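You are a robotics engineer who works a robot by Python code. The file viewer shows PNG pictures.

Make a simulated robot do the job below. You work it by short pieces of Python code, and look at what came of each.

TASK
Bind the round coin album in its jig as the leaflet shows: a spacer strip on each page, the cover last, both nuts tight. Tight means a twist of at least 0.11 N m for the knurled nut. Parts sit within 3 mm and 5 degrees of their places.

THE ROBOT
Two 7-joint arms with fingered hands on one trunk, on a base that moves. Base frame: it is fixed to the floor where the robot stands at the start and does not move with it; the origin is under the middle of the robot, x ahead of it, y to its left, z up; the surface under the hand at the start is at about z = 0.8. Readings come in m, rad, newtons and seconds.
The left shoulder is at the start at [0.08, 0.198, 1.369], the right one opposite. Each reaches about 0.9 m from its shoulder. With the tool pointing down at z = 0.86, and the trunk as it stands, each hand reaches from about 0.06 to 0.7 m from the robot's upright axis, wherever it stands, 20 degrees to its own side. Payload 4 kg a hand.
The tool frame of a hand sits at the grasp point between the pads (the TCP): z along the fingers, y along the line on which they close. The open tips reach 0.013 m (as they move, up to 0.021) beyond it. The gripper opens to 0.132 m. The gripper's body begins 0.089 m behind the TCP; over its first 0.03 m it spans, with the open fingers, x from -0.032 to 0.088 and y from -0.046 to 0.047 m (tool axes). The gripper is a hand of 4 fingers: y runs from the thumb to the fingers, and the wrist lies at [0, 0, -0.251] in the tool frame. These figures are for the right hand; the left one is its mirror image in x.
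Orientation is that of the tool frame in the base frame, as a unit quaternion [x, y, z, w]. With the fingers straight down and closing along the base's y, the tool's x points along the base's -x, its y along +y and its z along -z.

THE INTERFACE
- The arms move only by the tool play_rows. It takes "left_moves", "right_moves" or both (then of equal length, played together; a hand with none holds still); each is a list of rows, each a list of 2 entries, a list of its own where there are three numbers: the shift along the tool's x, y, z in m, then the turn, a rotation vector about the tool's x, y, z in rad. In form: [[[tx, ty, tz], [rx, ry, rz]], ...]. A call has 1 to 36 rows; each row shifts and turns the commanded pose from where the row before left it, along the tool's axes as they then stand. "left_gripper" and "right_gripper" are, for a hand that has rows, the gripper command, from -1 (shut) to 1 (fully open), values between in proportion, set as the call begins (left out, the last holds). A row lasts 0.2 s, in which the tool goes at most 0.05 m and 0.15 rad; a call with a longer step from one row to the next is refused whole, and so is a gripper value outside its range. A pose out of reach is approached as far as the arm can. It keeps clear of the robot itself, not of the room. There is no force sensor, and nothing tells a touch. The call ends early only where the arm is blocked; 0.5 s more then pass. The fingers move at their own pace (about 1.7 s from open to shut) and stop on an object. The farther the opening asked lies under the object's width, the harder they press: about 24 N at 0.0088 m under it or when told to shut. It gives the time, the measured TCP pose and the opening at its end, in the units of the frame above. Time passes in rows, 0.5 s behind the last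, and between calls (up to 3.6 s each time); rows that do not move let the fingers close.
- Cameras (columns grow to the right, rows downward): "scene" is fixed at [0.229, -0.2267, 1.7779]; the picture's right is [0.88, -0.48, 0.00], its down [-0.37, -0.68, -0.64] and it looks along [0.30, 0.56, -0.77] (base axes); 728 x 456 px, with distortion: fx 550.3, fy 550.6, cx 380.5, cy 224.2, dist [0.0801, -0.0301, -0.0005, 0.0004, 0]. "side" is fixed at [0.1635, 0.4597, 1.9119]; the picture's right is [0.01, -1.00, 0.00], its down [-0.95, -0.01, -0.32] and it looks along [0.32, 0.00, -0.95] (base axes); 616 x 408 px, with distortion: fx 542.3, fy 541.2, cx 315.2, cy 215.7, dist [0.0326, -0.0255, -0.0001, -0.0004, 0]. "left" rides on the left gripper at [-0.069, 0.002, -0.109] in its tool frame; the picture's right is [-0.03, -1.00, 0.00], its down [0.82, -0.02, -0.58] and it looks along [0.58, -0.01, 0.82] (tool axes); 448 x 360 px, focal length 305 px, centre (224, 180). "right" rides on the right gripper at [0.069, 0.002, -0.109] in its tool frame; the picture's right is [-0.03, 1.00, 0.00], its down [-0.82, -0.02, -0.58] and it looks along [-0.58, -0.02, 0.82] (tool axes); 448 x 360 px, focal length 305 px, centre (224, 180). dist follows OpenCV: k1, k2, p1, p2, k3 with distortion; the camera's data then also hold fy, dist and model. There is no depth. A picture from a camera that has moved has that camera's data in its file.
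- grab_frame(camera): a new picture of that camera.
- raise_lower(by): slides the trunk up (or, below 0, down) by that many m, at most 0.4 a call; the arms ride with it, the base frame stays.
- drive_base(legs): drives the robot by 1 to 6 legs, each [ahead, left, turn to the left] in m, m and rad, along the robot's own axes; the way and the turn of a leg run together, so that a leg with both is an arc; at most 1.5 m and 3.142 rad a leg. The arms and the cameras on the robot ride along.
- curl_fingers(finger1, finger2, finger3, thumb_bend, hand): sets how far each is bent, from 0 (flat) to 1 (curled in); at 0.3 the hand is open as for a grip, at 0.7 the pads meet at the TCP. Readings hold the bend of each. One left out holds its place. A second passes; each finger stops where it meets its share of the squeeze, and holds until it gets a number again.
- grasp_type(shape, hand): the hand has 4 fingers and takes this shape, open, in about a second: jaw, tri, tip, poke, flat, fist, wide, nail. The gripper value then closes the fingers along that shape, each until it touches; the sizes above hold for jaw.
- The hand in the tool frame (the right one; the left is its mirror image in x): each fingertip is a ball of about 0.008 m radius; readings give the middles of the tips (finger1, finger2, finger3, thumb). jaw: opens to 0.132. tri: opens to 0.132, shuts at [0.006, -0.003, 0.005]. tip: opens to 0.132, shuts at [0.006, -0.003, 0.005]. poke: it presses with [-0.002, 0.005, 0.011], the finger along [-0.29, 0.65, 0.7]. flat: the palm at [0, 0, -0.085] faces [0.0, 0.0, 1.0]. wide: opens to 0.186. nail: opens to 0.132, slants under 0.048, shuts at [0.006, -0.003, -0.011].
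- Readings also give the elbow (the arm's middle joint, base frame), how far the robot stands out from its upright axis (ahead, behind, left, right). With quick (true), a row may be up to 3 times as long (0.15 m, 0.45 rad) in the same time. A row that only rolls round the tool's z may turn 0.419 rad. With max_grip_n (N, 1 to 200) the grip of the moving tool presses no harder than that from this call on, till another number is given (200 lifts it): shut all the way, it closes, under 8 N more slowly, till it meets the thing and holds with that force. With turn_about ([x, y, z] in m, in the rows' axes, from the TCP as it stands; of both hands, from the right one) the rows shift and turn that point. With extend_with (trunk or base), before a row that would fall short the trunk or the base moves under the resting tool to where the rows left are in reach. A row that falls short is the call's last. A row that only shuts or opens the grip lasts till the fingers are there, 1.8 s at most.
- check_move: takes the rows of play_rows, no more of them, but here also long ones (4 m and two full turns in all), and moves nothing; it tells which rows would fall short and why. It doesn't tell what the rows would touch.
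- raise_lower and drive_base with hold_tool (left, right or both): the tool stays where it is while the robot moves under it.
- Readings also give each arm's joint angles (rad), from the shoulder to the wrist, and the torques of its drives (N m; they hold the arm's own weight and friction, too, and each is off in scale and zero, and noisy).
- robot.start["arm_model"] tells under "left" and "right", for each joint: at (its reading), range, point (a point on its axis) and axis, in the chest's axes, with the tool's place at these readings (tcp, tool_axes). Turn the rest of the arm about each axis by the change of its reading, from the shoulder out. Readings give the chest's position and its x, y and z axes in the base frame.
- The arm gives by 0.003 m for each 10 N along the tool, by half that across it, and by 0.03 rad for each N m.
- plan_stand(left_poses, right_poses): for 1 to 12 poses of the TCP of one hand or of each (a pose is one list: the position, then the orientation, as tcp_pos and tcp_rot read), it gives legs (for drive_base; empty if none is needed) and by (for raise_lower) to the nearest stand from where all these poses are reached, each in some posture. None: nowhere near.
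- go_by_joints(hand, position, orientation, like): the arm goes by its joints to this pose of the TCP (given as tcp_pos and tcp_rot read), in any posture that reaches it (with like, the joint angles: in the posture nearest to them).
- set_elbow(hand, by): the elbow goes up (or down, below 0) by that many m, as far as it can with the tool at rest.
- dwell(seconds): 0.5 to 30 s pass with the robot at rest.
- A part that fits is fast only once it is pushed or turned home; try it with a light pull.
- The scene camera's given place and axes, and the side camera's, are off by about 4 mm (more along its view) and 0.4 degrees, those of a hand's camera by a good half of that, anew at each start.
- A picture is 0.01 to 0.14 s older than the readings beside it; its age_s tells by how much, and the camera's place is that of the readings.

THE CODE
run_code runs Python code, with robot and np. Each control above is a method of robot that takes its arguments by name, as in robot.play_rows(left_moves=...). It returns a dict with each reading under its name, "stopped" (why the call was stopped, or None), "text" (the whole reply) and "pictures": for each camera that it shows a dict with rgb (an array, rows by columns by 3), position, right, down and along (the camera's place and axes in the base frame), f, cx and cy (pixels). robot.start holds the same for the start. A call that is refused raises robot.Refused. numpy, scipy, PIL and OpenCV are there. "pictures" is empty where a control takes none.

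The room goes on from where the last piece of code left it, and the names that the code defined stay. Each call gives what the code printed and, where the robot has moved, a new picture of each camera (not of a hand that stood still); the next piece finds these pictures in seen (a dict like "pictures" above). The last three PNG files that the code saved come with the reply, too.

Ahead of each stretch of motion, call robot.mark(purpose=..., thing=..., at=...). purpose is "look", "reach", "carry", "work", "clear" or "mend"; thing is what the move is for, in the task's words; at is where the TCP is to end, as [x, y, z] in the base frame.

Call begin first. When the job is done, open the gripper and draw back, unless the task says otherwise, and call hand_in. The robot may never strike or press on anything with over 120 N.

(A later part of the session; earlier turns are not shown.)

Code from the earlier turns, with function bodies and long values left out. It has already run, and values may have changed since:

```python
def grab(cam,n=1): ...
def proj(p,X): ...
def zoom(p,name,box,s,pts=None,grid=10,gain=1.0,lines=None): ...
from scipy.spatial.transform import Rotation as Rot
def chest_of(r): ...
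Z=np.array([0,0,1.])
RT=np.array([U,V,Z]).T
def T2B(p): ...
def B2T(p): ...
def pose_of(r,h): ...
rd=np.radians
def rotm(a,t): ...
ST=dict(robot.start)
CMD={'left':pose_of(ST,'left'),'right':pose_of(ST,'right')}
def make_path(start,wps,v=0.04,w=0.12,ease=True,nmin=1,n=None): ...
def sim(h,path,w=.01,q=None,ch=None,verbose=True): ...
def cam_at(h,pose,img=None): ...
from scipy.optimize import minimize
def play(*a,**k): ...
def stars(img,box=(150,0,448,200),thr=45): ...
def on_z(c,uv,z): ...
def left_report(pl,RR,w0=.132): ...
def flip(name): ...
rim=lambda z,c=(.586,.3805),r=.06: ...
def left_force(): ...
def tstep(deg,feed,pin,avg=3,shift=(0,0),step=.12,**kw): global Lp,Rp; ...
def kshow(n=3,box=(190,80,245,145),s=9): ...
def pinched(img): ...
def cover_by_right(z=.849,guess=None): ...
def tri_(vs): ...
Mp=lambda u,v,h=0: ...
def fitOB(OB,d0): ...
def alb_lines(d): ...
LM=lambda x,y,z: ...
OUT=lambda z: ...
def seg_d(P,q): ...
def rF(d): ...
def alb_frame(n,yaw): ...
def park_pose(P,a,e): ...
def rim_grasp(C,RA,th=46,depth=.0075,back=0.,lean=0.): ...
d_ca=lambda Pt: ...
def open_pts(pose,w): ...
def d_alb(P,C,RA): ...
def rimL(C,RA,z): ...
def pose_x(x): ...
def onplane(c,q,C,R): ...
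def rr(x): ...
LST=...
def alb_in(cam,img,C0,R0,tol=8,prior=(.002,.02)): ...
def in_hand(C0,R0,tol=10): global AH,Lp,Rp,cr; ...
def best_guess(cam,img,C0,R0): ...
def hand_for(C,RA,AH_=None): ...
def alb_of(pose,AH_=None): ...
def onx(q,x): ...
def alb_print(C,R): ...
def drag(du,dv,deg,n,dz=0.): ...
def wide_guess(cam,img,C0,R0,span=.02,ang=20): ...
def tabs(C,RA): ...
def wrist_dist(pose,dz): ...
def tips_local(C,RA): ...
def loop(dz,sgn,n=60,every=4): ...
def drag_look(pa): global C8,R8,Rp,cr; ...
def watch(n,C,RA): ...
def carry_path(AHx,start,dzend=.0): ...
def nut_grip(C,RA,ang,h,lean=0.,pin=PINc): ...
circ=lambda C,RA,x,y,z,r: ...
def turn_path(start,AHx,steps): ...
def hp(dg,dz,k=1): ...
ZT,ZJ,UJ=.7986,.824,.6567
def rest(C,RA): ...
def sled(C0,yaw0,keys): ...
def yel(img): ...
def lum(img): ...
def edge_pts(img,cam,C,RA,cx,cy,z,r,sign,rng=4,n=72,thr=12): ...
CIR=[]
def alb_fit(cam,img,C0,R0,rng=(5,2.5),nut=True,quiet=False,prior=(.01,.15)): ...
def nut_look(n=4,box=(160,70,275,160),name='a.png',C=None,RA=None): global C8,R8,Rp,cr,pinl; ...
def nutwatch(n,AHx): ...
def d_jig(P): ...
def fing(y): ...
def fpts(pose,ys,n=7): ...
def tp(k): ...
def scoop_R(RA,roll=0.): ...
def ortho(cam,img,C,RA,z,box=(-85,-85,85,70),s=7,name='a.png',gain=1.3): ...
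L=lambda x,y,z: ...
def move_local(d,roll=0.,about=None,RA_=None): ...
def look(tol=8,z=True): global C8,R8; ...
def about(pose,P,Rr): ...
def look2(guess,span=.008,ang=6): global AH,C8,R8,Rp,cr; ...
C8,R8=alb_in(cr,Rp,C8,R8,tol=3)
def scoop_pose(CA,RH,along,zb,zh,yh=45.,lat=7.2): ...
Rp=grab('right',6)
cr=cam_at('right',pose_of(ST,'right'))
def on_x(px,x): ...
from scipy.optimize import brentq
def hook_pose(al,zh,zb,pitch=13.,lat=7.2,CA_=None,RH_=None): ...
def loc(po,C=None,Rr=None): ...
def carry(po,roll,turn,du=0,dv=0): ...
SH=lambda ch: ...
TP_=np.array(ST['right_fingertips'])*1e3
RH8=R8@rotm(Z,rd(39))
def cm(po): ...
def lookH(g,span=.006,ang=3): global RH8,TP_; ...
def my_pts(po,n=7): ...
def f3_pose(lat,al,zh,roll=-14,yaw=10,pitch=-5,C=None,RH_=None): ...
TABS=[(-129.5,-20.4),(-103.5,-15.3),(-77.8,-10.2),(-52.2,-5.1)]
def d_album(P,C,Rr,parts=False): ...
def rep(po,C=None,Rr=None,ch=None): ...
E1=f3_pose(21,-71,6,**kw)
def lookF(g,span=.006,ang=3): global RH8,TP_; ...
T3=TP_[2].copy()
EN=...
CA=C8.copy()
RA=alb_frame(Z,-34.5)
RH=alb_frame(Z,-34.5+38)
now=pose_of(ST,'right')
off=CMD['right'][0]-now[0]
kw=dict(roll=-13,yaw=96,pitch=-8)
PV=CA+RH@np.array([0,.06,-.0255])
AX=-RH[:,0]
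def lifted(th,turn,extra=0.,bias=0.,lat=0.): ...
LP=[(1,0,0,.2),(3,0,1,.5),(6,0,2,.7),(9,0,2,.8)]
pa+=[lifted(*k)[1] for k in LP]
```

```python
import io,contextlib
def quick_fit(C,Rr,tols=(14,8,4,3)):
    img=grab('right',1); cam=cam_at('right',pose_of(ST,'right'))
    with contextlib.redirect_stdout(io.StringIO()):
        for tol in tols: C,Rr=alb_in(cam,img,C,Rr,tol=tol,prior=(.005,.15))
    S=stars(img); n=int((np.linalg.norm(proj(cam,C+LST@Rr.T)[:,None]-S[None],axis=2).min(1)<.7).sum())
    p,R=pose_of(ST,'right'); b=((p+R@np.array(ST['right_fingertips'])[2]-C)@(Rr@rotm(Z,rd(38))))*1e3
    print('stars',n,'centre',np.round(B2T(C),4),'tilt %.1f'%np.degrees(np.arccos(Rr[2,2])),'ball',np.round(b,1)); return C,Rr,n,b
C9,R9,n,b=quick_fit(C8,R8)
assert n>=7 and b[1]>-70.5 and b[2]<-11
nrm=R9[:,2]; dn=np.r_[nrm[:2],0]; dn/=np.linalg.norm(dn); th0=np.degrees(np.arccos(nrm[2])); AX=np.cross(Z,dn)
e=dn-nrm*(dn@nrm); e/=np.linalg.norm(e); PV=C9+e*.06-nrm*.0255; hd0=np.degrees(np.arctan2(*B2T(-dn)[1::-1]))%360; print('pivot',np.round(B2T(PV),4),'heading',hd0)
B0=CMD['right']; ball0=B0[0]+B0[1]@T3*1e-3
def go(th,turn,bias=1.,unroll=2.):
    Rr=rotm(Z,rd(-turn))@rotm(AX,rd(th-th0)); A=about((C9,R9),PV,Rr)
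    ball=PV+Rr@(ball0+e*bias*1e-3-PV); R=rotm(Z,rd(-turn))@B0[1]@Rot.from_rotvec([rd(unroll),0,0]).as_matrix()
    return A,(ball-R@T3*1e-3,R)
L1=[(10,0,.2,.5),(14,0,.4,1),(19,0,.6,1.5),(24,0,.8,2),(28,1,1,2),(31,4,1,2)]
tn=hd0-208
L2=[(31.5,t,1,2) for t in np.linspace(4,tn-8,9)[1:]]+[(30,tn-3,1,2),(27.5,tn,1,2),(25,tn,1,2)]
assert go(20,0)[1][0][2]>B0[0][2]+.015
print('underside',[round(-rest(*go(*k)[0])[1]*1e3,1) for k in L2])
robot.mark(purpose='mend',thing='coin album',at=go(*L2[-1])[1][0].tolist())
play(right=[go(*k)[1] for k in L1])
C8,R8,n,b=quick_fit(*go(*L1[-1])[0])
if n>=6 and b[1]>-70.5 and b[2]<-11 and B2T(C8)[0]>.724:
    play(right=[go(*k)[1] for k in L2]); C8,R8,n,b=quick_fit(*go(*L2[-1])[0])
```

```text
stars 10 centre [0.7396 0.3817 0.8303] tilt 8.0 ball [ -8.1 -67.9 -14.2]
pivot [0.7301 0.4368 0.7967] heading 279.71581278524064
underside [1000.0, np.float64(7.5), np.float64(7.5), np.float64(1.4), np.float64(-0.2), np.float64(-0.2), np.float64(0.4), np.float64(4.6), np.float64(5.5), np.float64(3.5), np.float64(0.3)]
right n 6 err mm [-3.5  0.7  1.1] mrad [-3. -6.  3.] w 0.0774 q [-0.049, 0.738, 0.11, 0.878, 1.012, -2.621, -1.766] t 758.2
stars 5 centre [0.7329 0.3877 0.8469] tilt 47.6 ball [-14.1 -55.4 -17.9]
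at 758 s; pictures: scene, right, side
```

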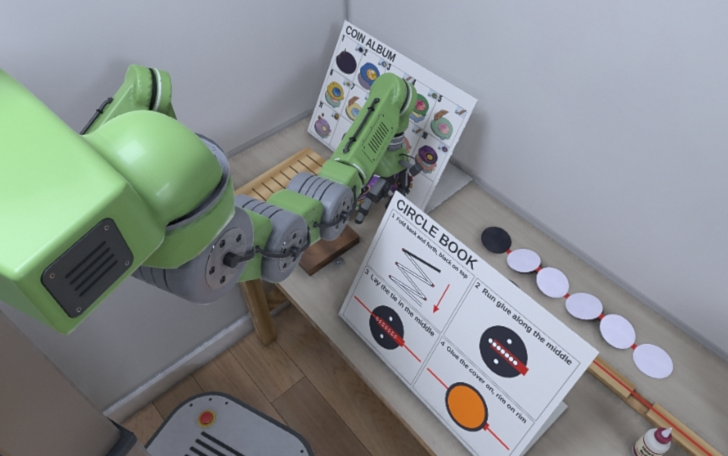

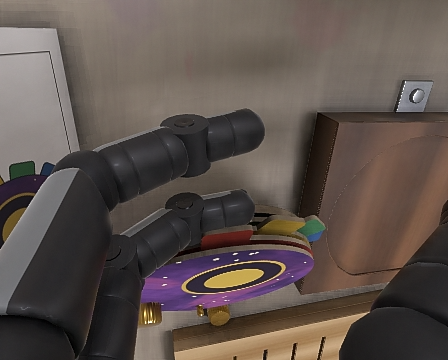

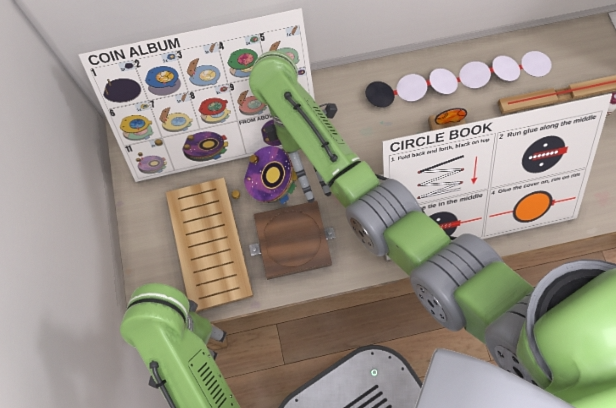

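```python
Ag=go(*L1[-1])[0]
pd=grab('side',2); Rp=grab('right',1); cr=cam_at('right',pose_of(ST,'right'))
def outl(C,Rr):
    Ls=[rimL(C,Rr,0),rimL(C,Rr,-.0255)]
    for a,z in TABS:
        e_=np.array([np.cos(rd(a)),np.sin(rd(a)),0]); t_=np.array([-e_[1],e_[0],0]); Ls.append(np.array([C+Rr@(e_*r_+t_*l_+np.array([0,0,z]))*1e-3 for r_,l_ in((59,-11),(71.5,-11),(71.5,11),(59,11))]))
    Ls.append(np.array([C+Rr@np.array([22.3+8.8*np.cos(a),39.6+8.8*np.sin(a),12])*1e-3 for a in np.linspace(0,6.3,16)]))
    for c in CIR: Ls.append(np.array([C+Rr@np.array([c[0]+c[3]*np.cos(a),c[1]+c[3]*np.sin(a),c[2]]) for a in np.linspace(0,6.3,30)]))
    return Ls
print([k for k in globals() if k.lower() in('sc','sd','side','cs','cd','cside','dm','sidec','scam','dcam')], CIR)
zoom(Rp,'a.png',(120,180,360,340),5,grid=20,gain=1.4,lines=[proj(cr,l) for l in outl(*Ag)])
zoom(pd,'b.png',(220,130,330,230),9,grid=20,lines=[proj(pd,l) for l in outl(*Ag)[:1]+outl(*Ag)[6:]])
```

```text
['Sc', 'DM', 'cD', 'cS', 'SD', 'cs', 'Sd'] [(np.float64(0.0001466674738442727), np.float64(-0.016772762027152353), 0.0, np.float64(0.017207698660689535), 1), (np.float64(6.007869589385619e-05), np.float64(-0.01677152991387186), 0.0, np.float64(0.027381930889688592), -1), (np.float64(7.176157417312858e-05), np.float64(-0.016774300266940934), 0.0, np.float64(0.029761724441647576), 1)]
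at 759 s; pictures: a.png, b.png
```

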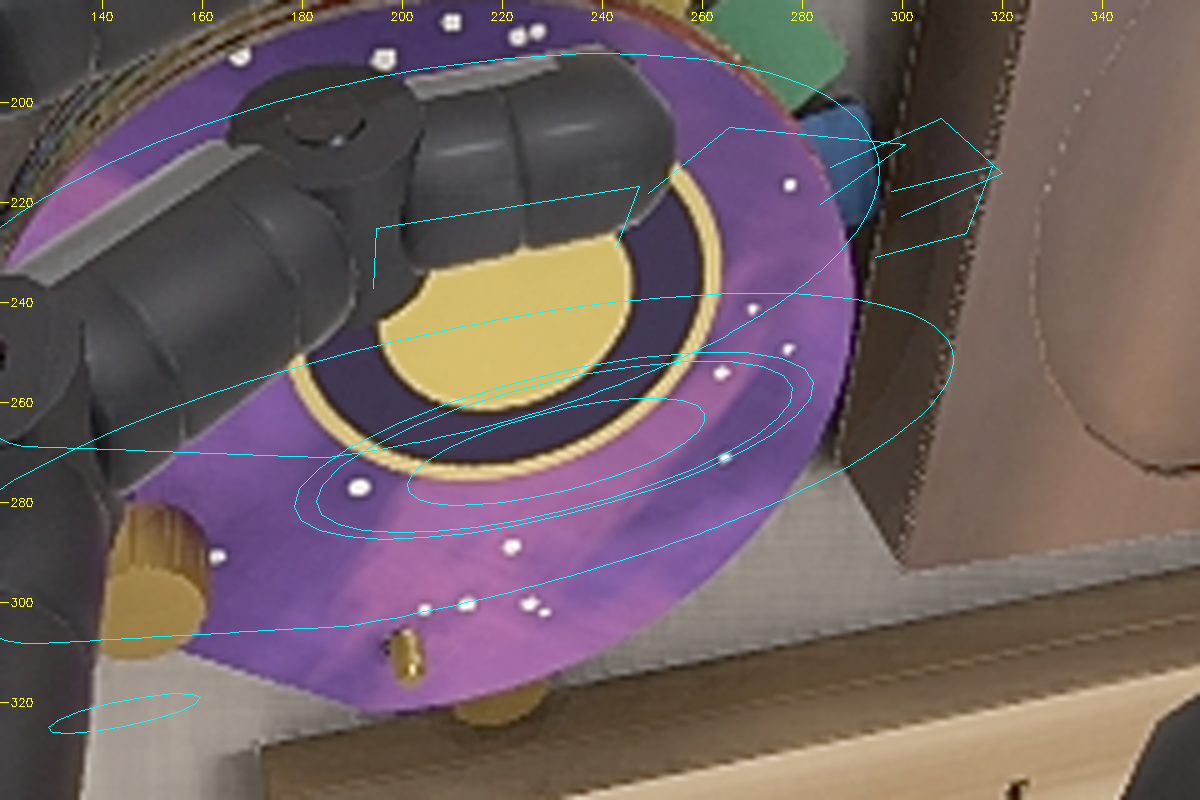

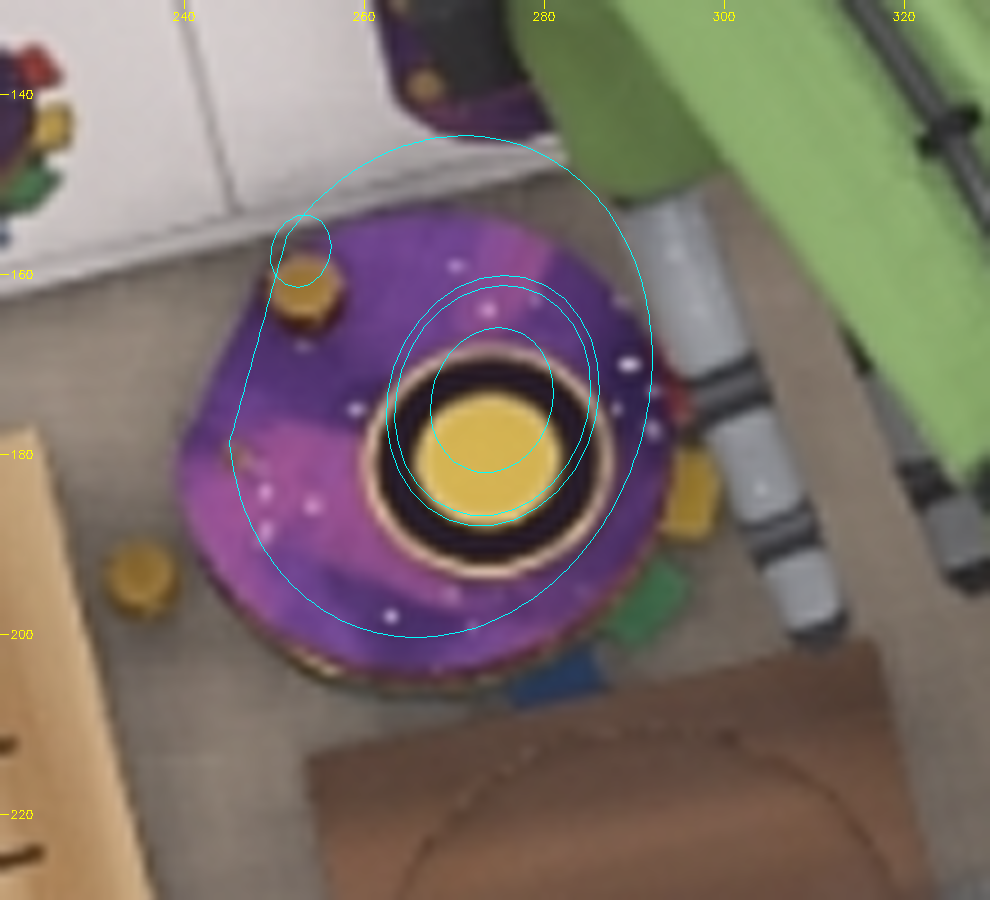

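```python
look2([(T2B([.733,.403,.824]),alb_frame(Z,-28))],span=.016,ang=12)
print('leaflet corner',np.round(B2T(on_z(cr,(56,29),ZT+.002)),4))
for px,t in(((66.8,207),(-18.1,-54.2,5.9)),((65,208),(-18.1,-53.2,4.7)),((80,203.3),(-17.9,-47.1,4.7)),((95.7,204.3),(-18.3,-38.8,5.7)),((106.7,202.3),(-18.2,-30.9,4.9))):
    k=on_x(px,t[0]*1e-3+.0083); d=np.array(t)-k; print(t,np.round(k,1),'len %.1f slant %.1f'%(np.hypot(d[1],d[2]),np.degrees(np.arctan2(d[1],d[2]))))
for px in[(319,112),(300,293),(337,122),(293,274)]: print(px,np.round(B2T(on_z(cr,px,ZJ)),4),np.round(B2T(on_z(cr,px,ZT)),4))
zoom(Rp,'b.png',(224,60,448,360),4,grid=20,gain=1.5)
```

```text
758.2 [0.02, 0.01, 0.8, 0.8] [[0.0174, 0.1024, -0.0129], [-0.0177, 0.1028, -0.0131], [-0.0179, 0.0083, -0.008], [0.0179, 0.0101, -0.0075]] [ 0.48 24.77 13.    9.16 -0.14 -0.11 -0.03]
9 stars, rms px 0.68 moved mm [-0.  0. -0.] deg [ 0. -0. -0.]
album centre [0.7323 0.4047 0.8235] yaw -34.1 normal [-0.001  0.     1.   ]
tilt 0.1 pivot [0.7626 0.4494 0.798 ]
[[-13.4, -142.3, 80.6], [-35.8, -115.7, 76.0], [36.5, -60.6, 49.8], [57.7, -89.1, 54.7]]
leaflet corner [0.806  0.2679 0.8006]
(-18.1, -54.2, 5.9) [ -9.8 -60.5 -16.2] len 23.0 slant 16.0
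(-18.1, -53.2, 4.7) [ -9.8 -61.  -16.8] len 22.9 slant 19.9
(-17.9, -47.1, 4.7) [ -9.6 -55.9 -14.3] len 20.9 slant 24.9
(-18.3, -38.8, 5.7) [-10.  -49.5 -14.6] len 22.9 slant 27.8
(-18.2, -30.9, 4.9) [ -9.9 -45.3 -13.5] len 23.4 slant 38.0
(319, 112) [0.6682 0.3055 0.824 ] [0.6532 0.3119 0.7986]
(300, 293) [0.6568 0.45   0.824 ] [0.6401 0.4795 0.7986]
(337, 122) [0.6552 0.3117 0.824 ] [0.6381 0.319  0.7986]
(293, 274) [0.666  0.4287 0.824 ] [0.6507 0.4548 0.7986]
at 759 s; pictures: a.png, b.png
```

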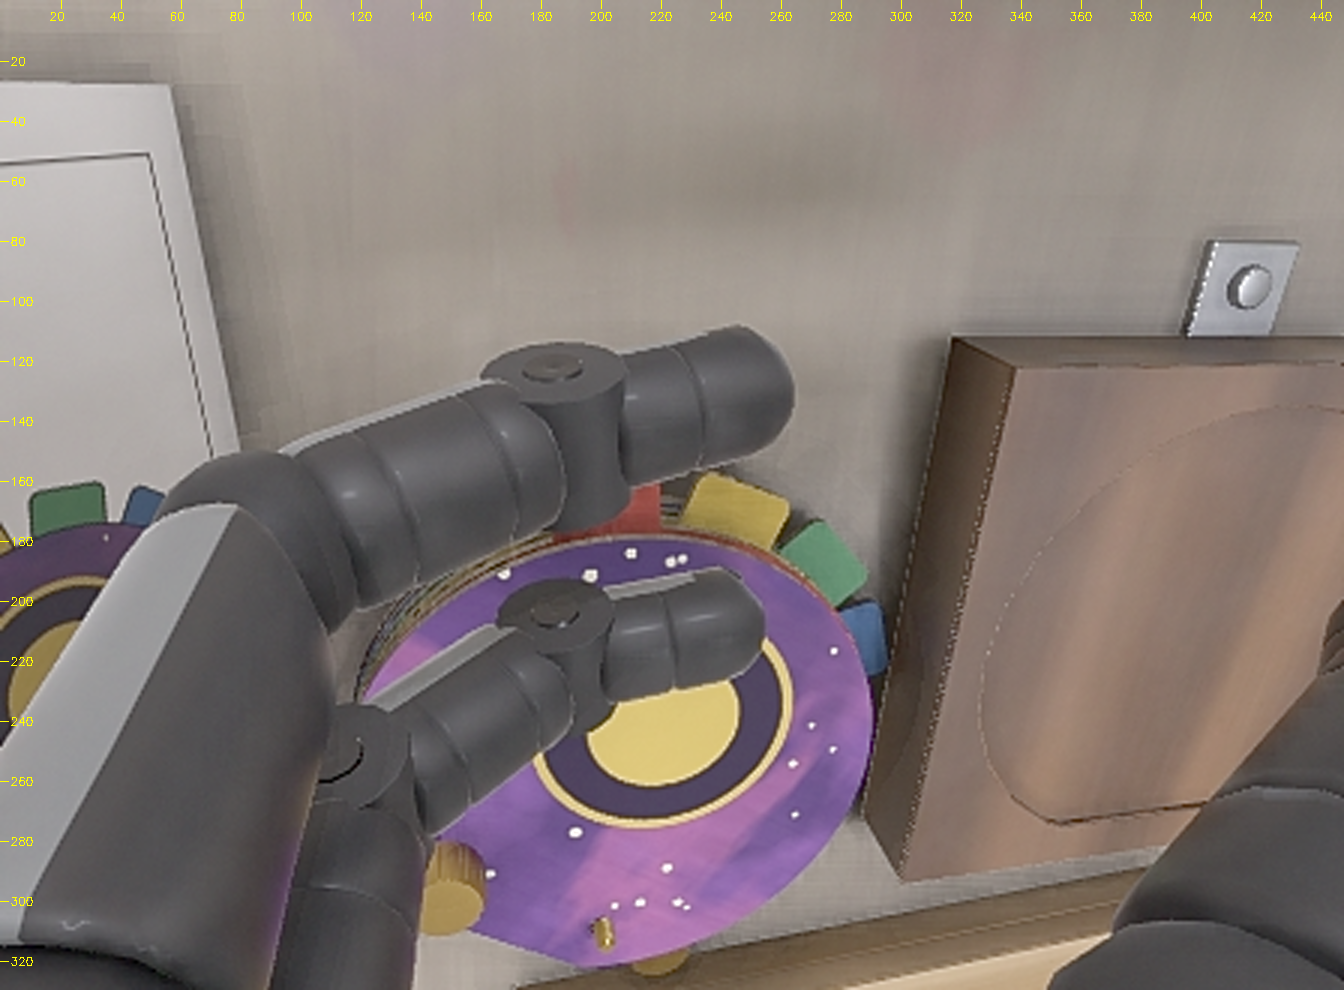

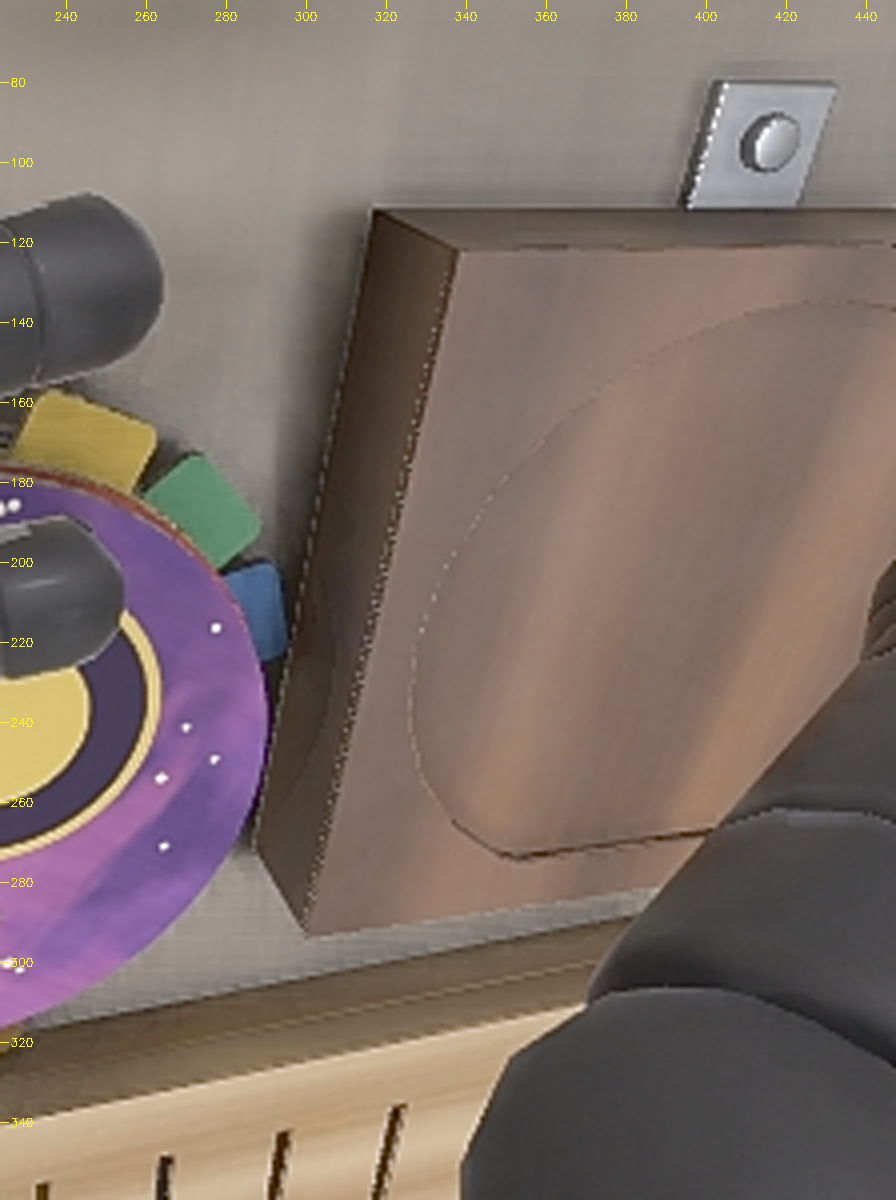

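```python
SL=np.array([[8,52],[23,42],[31,36.5],[39,29.5],[47,23.5],[54,17],[66,3],[74,-10]])
def fing(y):
    B=np.array([33.,-88.])
    if y>90:
        t=np.array([102.5,-13.]); d=(t-B)/np.linalg.norm(t-B); return np.array([t,t-23*d,t-54*d,B])
    al=rd(np.interp(y,SL[:,0],SL[:,1])); t=np.array([y,5.]); k=t+23*np.array([np.sin(al),-np.cos(al)])
    D=np.linalg.norm(k-B); e=(k-B)/D; D=min(D,81.99); a=(49**2-33**2+D*D)/(2*D); m=B+a*e+np.sqrt(max(49**2-a*a,0))*np.array([e[1],-e[0]])
    return np.array([t,k,m,B])
def comb(a,b): return np.hypot(np.maximum(a,0),np.maximum(b,0))+np.minimum(np.maximum(a,b),0)
def outline_d(l):
    r=np.hypot(l[:,0],l[:,1]); return np.maximum(np.maximum(r-59.7,l[:,1]-52.7),np.abs(l[:,0])*.574+l[:,1]*.819-57.5)
def sdf(l):
    o=[comb(outline_d(l),np.maximum(l[:,2],-25.5-l[:,2]))]
    for a,z in TABS:
        e=np.array([np.cos(rd(a)),np.sin(rd(a))]); ra=l[:,:2]@e; la=l[:,:2]@[-e[1],e[0]]
        o.append(comb(comb(np.maximum(ra-71.5,55-ra),np.abs(la)-10.5),np.maximum(l[:,2]-z,z-2.5-l[:,2])))
    o.append(comb(np.hypot(l[:,0]-22.3,l[:,1]-39.6)-9.2,np.maximum(l[:,2]-12,-l[:,2]))); o.append(comb(np.hypot(l[:,0]+21.5,l[:,1]-40.4)-3,np.maximum(l[:,2]-7.5,-l[:,2])))
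    return np.array(o)
aa=np.radians(np.arange(0,360,2.)); E_=np.c_[np.cos(aa),np.sin(aa)]
rr_=np.array([brentq(lambda r:outline_d(np.array([[*(e*r),0]]))[0],30,70) for e in E_]); BOT=np.c_[E_*rr_[:,None],np.full(len(aa),-25.5)]
TB=np.array([np.r_[r_*np.array([np.cos(rd(a)),np.sin(rd(a))])+l_*np.array([-np.sin(rd(a)),np.cos(rd(a))]),z-2.5] for a,z in TABS for r_,l_ in((71.5,-10),(71.5,10))]); BOT=np.r_[BOT,TB]
EDGE=np.c_[np.full(48,UJ*1e3),np.linspace(310,450,48),np.full(48,824.)]
def FP(po,ys):
    "finger points in table mm"
    out=[]
    for (x,sy),y in zip(((18,1),(-18,1),(-18,-1),(18,-1)),ys):
        J=fing(y); q=np.r_[np.linspace(J[0],J[1],16),np.linspace(J[1],J[2],14)]; out.append(np.c_[np.full(30,x),sy*q[:,0],q[:,1]])
    return B2T(np.concatenate(out)@po[1].T+po[0]*1e3),np.tile(np.r_[np.full(16,8.),np.full(14,9.)],4)
Wt=3.0; KF=np.array([1.1,1.1,1.5,1.5])
def settle(A,po,ys,damp=.002,it=6):
    P,rad=FP(po,ys); C0,R0=A
    for _ in range(it):
        def un(x): return C0+x[:3],Rot.from_rotvec(x[3:]/60).as_matrix()@R0
        def pens(x):
            C,Rr=un(x); pf=np.maximum(rad-sdf((P-C)@Rr),0).reshape(7,4,30).max(2); B=C+BOT@Rr.T
            pt=np.maximum(798.6-B[:,2],0); pj=np.maximum(np.minimum(np.minimum(UJ*1e3-B[:,0],824-B[:,2]),np.minimum(B[:,1]-309,450.5-B[:,1])),0)
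            pe=np.maximum(-sdf((EDGE-C)@Rr)[0],0); return C,Rr,pf,pt,pj,pe
        def en(x):
            C,Rr,pf,pt,pj,pe=pens(x)
            return Wt*(C+Rr@[1.5,0,-12])[2]+.5*(KF*pf**2).sum()+2.*(pt**2).sum()+1.5*(pj**2).sum()+1.5*(pe**2).sum()+.5*damp*(x**2).sum()
        s=minimize(en,np.zeros(6),method='BFGS',options=dict(gtol=2e-3,eps=1e-4,maxiter=60)); C1,R1,pf,pt,pj,pe=pens(s.x); C0,R0=C1,R1
        if np.abs(s.x).max()<.05: break
    return (C0,R0),pf*KF,(4*pt.sum(),3*(pj.sum()+pe.sum()))
def toT(C,Rr): return B2T(C)*1e3,RT.T@Rr
def fromT(A): return T2B(A[0])*1e-3,RT@A[1]
def show_s(tag,A,F,S,po,ys):
    P,_=FP(po,ys); l=(P[[0,30,60,90]]-A[0])@A[1]; n=A[1][:,2]
    print(tag,'c',np.round(A[0],0),'tilt %.1f yaw %.0f'%(np.degrees(np.arccos(n[2])),np.degrees(np.arctan2(A[1][1,0],A[1][0,0]))),'f1',np.round(l[0]).astype(int),'f2',np.round(l[1]).astype(int),'f3',np.round(l[2]).astype(int),'F',np.round(F.sum(0),1),'parts',np.round(F.sum(1),1),'tab/jig',np.round(S,1))
CA=T2B([.735,.375,.8241]); RA=alb_frame(Z,-34); RH=alb_frame(Z,-27)
import time; t0=time.time()
for zb,zh in((-5,-17),(-5,-15.5),(-8,-16.5),(-2,-16.5)):
    Sd=scoop_pose(CA,RH,66.5-(zb+5)*.93,zb,zh); A=toT(CA,RA); print('zb',zb,'zh',zh)
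    for yh in(46,42,38,34,30):
        ys=[102,102,yh,60]; A,F,S=settle(A,Sd,ys,damp=.02); show_s(yh,A,F,S,Sd,ys)
print(time.time()-t0)
```

```text
zb -5 zh -17
46 c [735. 375. 824.] tilt 0.0 yaw -34 f1 [-37  63  -5] f2 [-1 67 -5] f3 [ 17 -81 -17] F [0. 0. 0. 0.] parts [0. 0. 0. 0. 0. 0. 0.] tab/jig [3. 0.]
42 c [735. 375. 824.] tilt 0.0 yaw -34 f1 [-37  63  -5] f2 [-1 67 -5] f3 [ 17 -77 -17] F [0. 0. 0. 0.] parts [0. 0. 0. 0. 0. 0. 0.] tab/jig [3. 0.]
38 c [735. 377. 824.] tilt 0.0 yaw -34 f1 [-36  61  -5] f2 [ 0 65 -5] f3 [ 18 -75 -17] F [0.8 1.7 2.  0. ] parts [2.5 0.  0.  2.  0.  0.  0. ] tab/jig [3.7 0. ]
34 c [736. 378. 825.] tilt 0.7 yaw -34 f1 [-36  59  -5] f2 [ 0 64 -5] f3 [ 17 -72 -19] F [1.8 3.  3.9 0. ] parts [4.8 0.  0.  3.9 0.  0.  0. ] tab/jig [4.3 0. ]
30 c [736. 377. 829.] tilt 5.1 yaw -34 f1 [-36  61  -4] f2 [ 0 65 -4] f3 [ 15 -65 -28] F [1.  2.  2.6 0. ] parts [3.3 0.  0.  2.3 0.  0.  0. ] tab/jig [3.9 0. ]
zb -5 zh -15.5
46 c [735. 375. 824.] tilt 0.0 yaw -34 f1 [-37  63  -5] f2 [-1 67 -5] f3 [ 17 -81 -15] F [0. 0. 0. 0.] parts [0. 0. 0. 0. 0. 0. 0.] tab/jig [3. 0.]
42 c [734. 375. 824.] tilt 0.0 yaw -34 f1 [-36  63  -5] f2 [ 0 67 -5] f3 [ 18 -77 -15] F [0. 0. 0. 0.] parts [0. 0. 0. 0. 0. 0. 0.] tab/jig [3. 0.]
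38 c [735. 377. 824.] tilt 0.0 yaw -34 f1 [-36  60  -5] f2 [ 0 65 -5] f3 [ 17 -75 -16] F [1.  1.9 2.3 0. ] parts [2.9 0.  0.  2.3 0.  0.  0. ] tab/jig [4. 0.]
34 c [737. 378. 825.] tilt 0.7 yaw -34 f1 [-37  59  -5] f2 [-1 63 -5] f3 [ 16 -73 -17] F [1.7 3.5 4.2 0. ] parts [5.2 0.  0.  4.2 0.  0.  0. ] tab/jig [4.6 0. ]
30 c [736. 377. 829.] tilt 5.8 yaw -34 f1 [-36  61  -4] f2 [ 0 65 -4] f3 [ 15 -65 -28] F [1.  1.9 2.7 0. ] parts [3.1 0.  0.  2.4 0.  0.  0. ] tab/jig [3.2 0. ]
zb -8 zh -16.5
46 c [735. 375. 824.] tilt 0.0 yaw -34 f1 [-37  65  -8] f2 [-1 70 -8] f3 [ 17 -79 -16] F [0. 0. 0. 0.] parts [0. 0. 0. 0. 0. 0. 0.] tab/jig [3. 0.]
42 c [734. 377. 824.] tilt 0.0 yaw -34 f1 [-35  64  -8] f2 [ 0 69 -8] f3 [ 19 -76 -16] F [0.3 0.7 0.8 0. ] parts [1.1 0.  0.  0.8 0.  0.  0. ] tab/jig [3.5 0. ]
38 c [736. 378. 824.] tilt 0.3 yaw -34 f1 [-36  62  -8] f2 [-1 67 -8] f3 [ 17 -74 -17] F [1.3 2.5 3.2 0. ] parts [3.8 0.  0.  3.2 0.  0.  0. ] tab/jig [3.9 0. ]
34 c [737. 378. 827.] tilt 3.4 yaw -34 f1 [-37  62  -7] f2 [-1 67 -7] f3 [ 15 -69 -24] F [1.4 2.7 3.4 0. ] parts [4.1 0.  0.  3.4 0.  0.  0. ] tab/jig [4.4 0. ]
30 c [736. 378. 830.] tilt 7.1 yaw -34 f1 [-36  64  -6] f2 [ 0 68 -6] f3 [ 15 -63 -32] F [1.  1.9 2.7 0. ] parts [3.8 0.  0.  1.8 0.  0.  0. ] tab/jig [3.4 0. ]
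zb -2 zh -16.5
46 c [734. 374. 824.] tilt 0.0 yaw -34 f1 [-36  61  -2] f2 [-1 65 -2] f3 [ 18 -83 -16] F [0. 0. 0. 0.] parts [0. 0. 0. 0. 0. 0. 0.] tab/jig [3. 0.]
42 c [734. 374. 824.] tilt 0.0 yaw -34 f1 [-36  61  -2] f2 [-1 65 -2] f3 [ 17 -79 -16] F [0. 0. 0. 0.] parts [0. 0. 0. 0. 0. 0. 0.] tab/jig [3. 0.]
38 c [733. 376. 824.] tilt 0.0 yaw -34 f1 [-35  60  -2] f2 [ 1 64 -2] f3 [ 19 -76 -16] F [0.4 0.7 0.9 0. ] parts [1.1 0.  0.  0.9 0.  0.  0. ] tab/jig [3.3 0. ]
34 c [735. 377. 825.] tilt 0.6 yaw -34 f1 [-35  58  -2] f2 [ 0 62 -2] f3 [ 17 -73 -18] F [1.2 2.2 3.  0. ] parts [3.3 0.  0.  3.  0.  0.  0. ] tab/jig [3.5 0. ]
30 c [735. 377. 827.] tilt 3.6 yaw -34 f1 [-35  59  -1] f2 [ 1 63 -1] f3 [ 16 -68 -24] F [1.1 2.  2.7 0. ] parts [3.1 0.  0.  2.7 0.  0.  0. ] tab/jig [3.6 0. ]
8.898178815841675
at 759 s; pictures: none, as the robot has not moved
```

```python
for W_,zb,zh in((3,1.5,-15.5),(5,1.5,-15.5),(5,-7,-15.5),(7,-7,-16.5)):
    Wt=W_; Sd=scoop_pose(CA,RH,66.5-(zb+5)*.93,zb,zh); A=toT(CA,RA); print('W',W_,'zb',zb,'zh',zh)
    for yh in(38,34,30,26,22):
        ys=[102,102,yh,60]; A,F,S=settle(A,Sd,ys,damp=.02)
        if yh<35: show_s(yh,A,F,S,Sd,ys)
Wt=3.
```

```text
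W 3 zb 1.5 zh -15.5
34 c [734. 376. 824.] tilt 0.0 yaw -34 f1 [-35  56   2] f2 [ 1 60  2] f3 [ 18 -76 -15] F [0.9 1.6 2.  0. ] parts [2.5 0.  0.  2.  0.  0.  0. ] tab/jig [3.9 0. ]
30 c [734. 376. 826.] tilt 2.5 yaw -34 f1 [-34  56   2] f2 [ 1 60  2] f3 [ 17 -71 -21] F [1.  1.7 2.6 0. ] parts [2.8 0.  0.  2.6 0.  0.  0. ] tab/jig [3.3 0. ]
26 c [735. 376. 829.] tilt 5.2 yaw -33 f1 [-34  56   2] f2 [ 1 60  2] f3 [ 16 -66 -26] F [0.8 1.4 2.2 0. ] parts [2.3 0.  0.  2.1 0.  0.  0. ] tab/jig [3.2 0. ]
22 c [735. 376. 831.] tilt 8.3 yaw -32 f1 [-34  56   2] f2 [ 2 60  3] f3 [ 14 -60 -32] F [0.8 1.3 2.2 0. ] parts [4.4 0.  0.  0.  0.  0.  0. ] tab/jig [2.9 0. ]
W 5 zb 1.5 zh -15.5
34 c [734. 376. 824.] tilt 0.0 yaw -34 f1 [-35  56   2] f2 [ 1 60  2] f3 [ 18 -76 -15] F [0.9 1.6 2.  0. ] parts [2.5 0.  0.  2.  0.  0.  0. ] tab/jig [5.8 0. ]
30 c [737. 377. 824.] tilt 0.5 yaw -34 f1 [-36  54   2] f2 [-1 58  2] f3 [ 16 -74 -16] F [1.5 3.3 4.2 0. ] parts [4.8 0.  0.  4.2 0.  0.  0. ] tab/jig [5.9 0. ]
26 c [737. 377. 826.] tilt 2.7 yaw -34 f1 [-36  54   2] f2 [ 0 58  2] f3 [ 15 -69 -21] F [1.7 3.4 4.4 0. ] parts [5.1 0.  0.  4.4 0.  0.  0. ] tab/jig [6. 0.]
22 c [738. 378. 828.] tilt 4.3 yaw -33 f1 [-36  53   2] f2 [-1 57  2] f3 [ 13 -65 -24] F [2.2 4.2 5.5 0. ] parts [7.7 0.  0.  4.2 0.  0.  0. ] tab/jig [6.5 0. ]
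W 5 zb -7 zh -15.5
34 c [738. 379. 824.] tilt 0.4 yaw -34 f1 [-37  60  -7] f2 [-1 64 -7] f3 [ 16 -72 -17] F [2.2 4.  5.4 0. ] parts [6.2 0.  0.  5.4 0.  0.  0. ] tab/jig [6.3 0. ]
30 c [737. 378. 828.] tilt 4.7 yaw -34 f1 [-36  61  -6] f2 [-1 65 -6] f3 [ 15 -66 -26] F [1.7 3.  4.6 0. ] parts [5.  0.  0.  4.3 0.  0.  0. ] tab/jig [5.4 0. ]
26 c [738. 379. 830.] tilt 7.2 yaw -33 f1 [-36  61  -6] f2 [ 0 65 -5] f3 [ 13 -62 -31] F [2.1 3.7 5.3 0. ] parts [8.6 0.  0.  2.5 0.  0.  0. ] tab/jig [6.1 0. ]
22 c [739. 379. 833.] tilt 10.4 yaw -33 f1 [-36  62  -5] f2 [-1 65 -4] f3 [ 12 -56 -37] F [1.9 3.6 4.8 0. ] parts [7.4 0.  0.  2.9 0.  0.  0. ] tab/jig [6.3 0. ]
W 7 zb -7 zh -16.5
34 c [737. 379. 825.] tilt 0.6 yaw -34 f1 [-36  60  -7] f2 [-1 65 -7] f3 [ 16 -71 -18] F [2.  3.3 5.5 0. ] parts [5.3 0.  0.  5.5 0.  0.  0. ] tab/jig [6.2 0. ]
30 c [740. 379. 825.] tilt 0.8 yaw -34 f1 [-38  58  -7] f2 [-3 62 -7] f3 [ 14 -70 -19] F [2.6 5.3 7.1 0. ] parts [8.  0.  0.  7.1 0.  0.  0. ] tab/jig [8.2 0. ]
26 c [740. 380. 826.] tilt 2.3 yaw -34 f1 [-38  58  -7] f2 [-3 62 -7] f3 [ 12 -66 -22] F [3.1 6.1 8.4 0. ] parts [9.8 0.  0.  7.9 0.  0.  0. ] tab/jig [9.1 0. ]
22 c [742. 381. 828.] tilt 4.0 yaw -33 f1 [-38  57  -6] f2 [-2 60 -6] f3 [ 11 -63 -26] F [ 4.2  7.2 12.   0. ] parts [16.8  0.   0.   6.7  0.   0.   0. ] tab/jig [6.3 0. ]
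at 759 s; pictures: none, as the robot has not moved
```

```python
Sd=scoop_pose(CA,RH,69.3,-8,-17); A=toT(CA,RA); ys=[102,102,29,60]
for yh in(38,34,29): A,F,S=settle(A,Sd,[102,102,yh,60],damp=.02)
show_s('hooked',A,F,S,Sd,ys)
PV=CA+RA@np.array([0,.055,-.0255]); AX=-RA[:,0]; HD=236.
def carry(po,roll,turn,r=.045,adv=0.):
    po=about(po,PV,rotm(AX,rd(roll))); po=about(po,PV,rotm(Z,rd(-turn))); h0=rd(HD); h1=rd(HD-turn)
    return po[0]+T2B([r*(np.sin(h0)-np.sin(h1))+adv*np.cos(h1),r*(np.cos(h1)-np.cos(h0))+adv*np.sin(h1),0]),po[1]
seq=[(a,0) for a in(3,6,9,12,15,17)]+[(17,t) for t in np.linspace(4,56,14)]
for i,k in enumerate(seq):
    po=carry(Sd,*k); A,F,S=settle(A,po,ys,damp=.01)
    if i%3==2 or i==len(seq)-1: show_s(np.round(k),A,F,S,po,ys); print('      tips z',np.round(FP(po,ys)[0][[0,30,60,90],2]-798.6,1),'pivot',np.round(A[0]+A[1]@[0,52.7,-25.5]))
Aend,Pend=A,po
```

```text
hooked c [737. 378. 830.] tilt 6.8 yaw -33 f1 [-37  63  -7] f2 [-1 67 -6] f3 [ 14 -62 -31] F [1.3 2.6 3.4 0. ] parts [5.2 0.  0.  2.1 0.  0.  0. ] tab/jig [4.4 0. ]
[9 0] c [738. 383. 838.] tilt 15.9 yaw -32 f1 [-34  64  -6] f2 [ 2 67 -6] f3 [ 15 -62 -31] F [1.5 2.1 3.3 0. ] parts [5. 0. 0. 2. 0. 0. 0.] tab/jig [4.2 0. ]
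      tips z [15.7 15.  25.9 33.3] pivot [762. 420. 799.]
[17  0] c [742. 388. 843.] tilt 24.1 yaw -32 f1 [-33  64  -5] f2 [ 3 67 -5] f3 [ 14 -62 -31] F [1.3 2.  3.1 0. ] parts [4.5 0.  0.  1.9 0.  0.  0. ] tab/jig [4.1 0. ]
      tips z [13.8 12.5 41.5 53.6] pivot [762. 420. 799.]
[17. 12.] c [730. 387. 843.] tilt 24.0 yaw -43 f1 [-33  64  -5] f2 [ 3 67 -5] f3 [ 13 -63 -31] F [1.2 2.1 3.1 0. ] parts [4.6 0.  0.  1.9 0.  0.  0. ] tab/jig [3.8 0. ]
      tips z [13.8 12.5 41.5 53.6] pivot [756. 414. 799.]
[17. 24.] c [717. 388. 843.] tilt 24.0 yaw -56 f1 [-33  64  -5] f2 [ 3 67 -5] f3 [ 13 -63 -31] F [1.2 2.1 3.2 0. ] parts [4.6 0.  0.  1.9 0.  0.  0. ] tab/jig [3.9 0. ]
      tips z [13.8 12.5 41.5 53.6] pivot [749. 409. 799.]
[17. 36.] c [706. 391. 843.] tilt 24.0 yaw -67 f1 [-33  64  -5] f2 [ 3 67 -5] f3 [ 13 -63 -31] F [1.2 2.1 3.1 0. ] parts [4.6 0.  0.  1.9 0.  0.  0. ] tab/jig [3.7 0. ]
      tips z [13.8 12.5 41.5 53.6] pivot [741. 406. 799.]
[17. 48.] c [695. 397. 843.] tilt 24.0 yaw -79 f1 [-33  64  -5] f2 [ 3 67 -5] f3 [ 13 -63 -31] F [1.1 2.1 3.3 0. ] parts [4.5 0.  0.  2.  0.  0.  0. ] tab/jig [3.8 0. ]
      tips z [13.8 12.5 41.5 53.6] pivot [732. 404. 799.]
[17. 56.] c [688. 402. 843.] tilt 24.1 yaw -88 f1 [-33  64  -5] f2 [ 3 67 -5] f3 [ 14 -62 -31] F [1.2 2.  3.2 0. ] parts [4.5 0.  0.  1.9 0.  0.  0. ] tab/jig [3.8 0. ]
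      tips z [13.8 12.5 41.5 53.6] pivot [726. 404. 799.]
at 759 s; pictures: none, as the robot has not moved
```

```python
B2=np.array([-.018,.1025,-.013])
def push_pose(u,v,h,rho,yaw=-90+5):
    "finger2's ball at (u,v), h over the table; hand rolled by rho"
    R=scoop_R(alb_frame(Z,yaw),rho); return T2B([u,v,ZT+h])-R@B2,R
b=B2T(Pend[0]+Pend[1]@B2); rho0=np.degrees(np.arcsin(-Pend[1][2,1])); print(b,rho0)
A=Aend; ys=[102,102,29,60]
for du in(.004,.008,.011):
    po=(Pend[0]-T2B([du,0,0]),Pend[1]); A,F,S=settle(A,po,ys,damp=.01); show_s(du,A,F,S,po,ys)
for yh in(34,40,50,74):
    ys=[102,102,yh,74]; A,F,S=settle(A,po,ys,damp=.01); show_s(yh,A,F,S,po,ys)
u0=b[0]-.011; v0=b[1]; h0=b[2]-ZT
PU=[]
for i in range(1,22):
    s=min(i/7,1); po=push_pose(u0-.002*i-.004*s,v0,h0+(.0115-h0)*s,rho0+(36-rho0)*s,yaw=-83-2*s); A,F,S=settle(A,po,ys,damp=.004,it=10); PU.append(po)
    if i%2==1: show_s('%.0f'%((u0-.002*i-.004*s-UJ)*1e3),A,F,S,po,ys)
ch0=chest_of(ST); print([round(np.linalg.norm(p-R[:,2]*.251-SH(ch0)),3) for p,R in [Sd,carry(Sd,17,0),carry(Sd,17,28),Pend]+PU[::4]])
full=make_path(CMD['right'],[(Sd[0]+Z*.06,Sd[1]),Sd])+[carry(Sd,*k) for k in seq]+PU; Q,_,_=sim('right',full,w=.1)
```

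```text
[0.7475 0.402  0.8111] 20.42689568423957
0.004 c [684. 402. 843.] tilt 24.1 yaw -88 f1 [-33  64  -5] f2 [ 3 67 -5] f3 [ 14 -63 -31] F [1.2 2.1 3.1 0. ] parts [4.6 0.  0.  1.9 0.  0.  0. ] tab/jig [3.8 0. ]
0.008 c [680. 402. 843.] tilt 24.1 yaw -88 f1 [-33  64  -5] f2 [ 3 67 -5] f3 [ 14 -63 -31] F [1.2 2.1 3.1 0. ] parts [4.6 0.  0.  1.9 0.  0.  0. ] tab/jig [3.7 0. ]
0.011 c [677. 402. 843.] tilt 24.1 yaw -88 f1 [-34  64  -5] f2 [ 2 67 -5] f3 [ 14 -62 -31] F [1.2 2.1 3.1 0. ] parts [4.5 0.  0.  1.8 0.  0.  0. ] tab/jig [3.7 0.2]
34 c [676. 401. 843.] tilt 23.8 yaw -90 f1 [-37  64  -6] f2 [-1 68 -5] f3 [ 15 -66 -31] F [0.  1.1 0.  0. ] parts [1.1 0.  0.  0.  0.  0.  0. ] tab/jig [1.4 2.3]
40 c [676. 401. 843.] tilt 23.8 yaw -90 f1 [-37  64  -6] f2 [-1 68 -5] f3 [ 16 -72 -31] F [0.  1.1 0.  0. ] parts [1.1 0.  0.  0.  0.  0.  0. ] tab/jig [1.4 2.3]
50 c [676. 401. 843.] tilt 23.8 yaw -90 f1 [-37  64  -6] f2 [-1 68 -5] f3 [ 17 -82 -32] F [0.  1.1 0.  0. ] parts [1.1 0.  0.  0.  0.  0.  0. ] tab/jig [1.4 2.3]
74 c [676. 401. 843.] tilt 23.8 yaw -90 f1 [-37  64  -6] f2 [-1 68 -5] f3 [  20 -106  -33] F [0.  1.1 0.  0. ] parts [1.1 0.  0.  0.  0.  0.  0. ] tab/jig [1.4 2.3]
77 c [675. 400. 844.] tilt 24.7 yaw -90 f1 [-37  64  -7] f2 [-2 68 -5] f3 [  18 -107  -29] F [0.  1.1 0.  0. ] parts [1.1 0.  0.  0.  0.  0.  0. ] tab/jig [1.1 2.4]
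72 c [672. 400. 845.] tilt 26.7 yaw -90 f1 [-37  63  -7] f2 [-2 67 -5] f3 [  16 -109  -21] F [0.  1.2 0.  0. ] parts [1.2 0.  0.  0.  0.  0.  0. ] tab/jig [1.2 2.5]
67 c [669. 400. 847.] tilt 29.1 yaw -90 f1 [-38  63  -7] f2 [-2 66 -5] f3 [  14 -111  -15] F [0.  1.4 0.  0. ] parts [1.4 0.  0.  0.  0.  0.  0. ] tab/jig [0.9 2.8]
62 c [776. 347. 824.] tilt 0.0 yaw -64 f1 [-109  -15  -14] f2 [-75 -28 -14] f3 [-130 -171   75] F [0. 0. 0. 0.] parts [0. 0. 0. 0. 0. 0. 0.] tab/jig [3. 0.]
58 c [776. 347. 824.] tilt 0.0 yaw -64 f1 [-110  -18  -14] f2 [-77 -31 -14] f3 [-132 -174   75] F [0. 0. 0. 0.] parts [0. 0. 0. 0. 0. 0. 0.] tab/jig [3. 0.]
54 c [776. 347. 824.] tilt 0.0 yaw -64 f1 [-112  -22  -14] f2 [-79 -35 -14] f3 [-133 -178   75] F [0. 0. 0. 0.] parts [0. 0. 0. 0. 0. 0. 0.] tab/jig [3. 0.]
50 c [776. 347. 824.] tilt 0.0 yaw -64 f1 [-114  -26  -14] f2 [-80 -38 -14] f3 [-135 -182   75] F [0. 0. 0. 0.] parts [0. 0. 0. 0. 0. 0. 0.] tab/jig [3. 0.]
46 c [776. 347. 824.] tilt 0.0 yaw -64 f1 [-116  -29  -14] f2 [-82 -42 -14] f3 [-137 -185   75] F [0. 0. 0. 0.] parts [0. 0. 0. 0. 0. 0. 0.] tab/jig [3. 0.]
42 c [776. 347. 824.] tilt 0.0 yaw -64 f1 [-117  -33  -14] f2 [-84 -46 -14] f3 [-139 -189   75] F [0. 0. 0. 0.] parts [0. 0. 0. 0. 0. 0. 0.] tab/jig [3. 0.]
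38 c [776. 347. 824.] tilt 0.0 yaw -64 f1 [-119  -36  -14] f2 [-86 -49 -14] f3 [-140 -192   75] F [0. 0. 0. 0.] parts [0. 0. 0. 0. 0. 0. 0.] tab/jig [3. 0.]
34 c [776. 347. 824.] tilt 0.0 yaw -64 f1 [-121  -40  -14] f2 [-87 -53 -14] f3 [-142 -196   75] F [0. 0. 0. 0.] parts [0. 0. 0. 0. 0. 0. 0.] tab/jig [3. 0.]
[np.float64(0.566), np.float64(0.626), np.float64(0.611), np.float64(0.595), np.float64(0.596), np.float64(0.623), np.float64(0.633), np.float64(0.627), np.float64(0.621), np.float64(0.614)]
right rows 62 ik err 0.0001 leaflet clr 0.035 q end [-0.2   0.66  0.65  0.05  1.25 -2.48  1.44] qmin [-0.21  0.31  0.09  0.05  0.69 -2.6  -1.74] qmax [-0.05  0.91  0.71  0.96  1.25 -2.19  1.44]
at 759 s; pictures: none, as the robot has not moved
```

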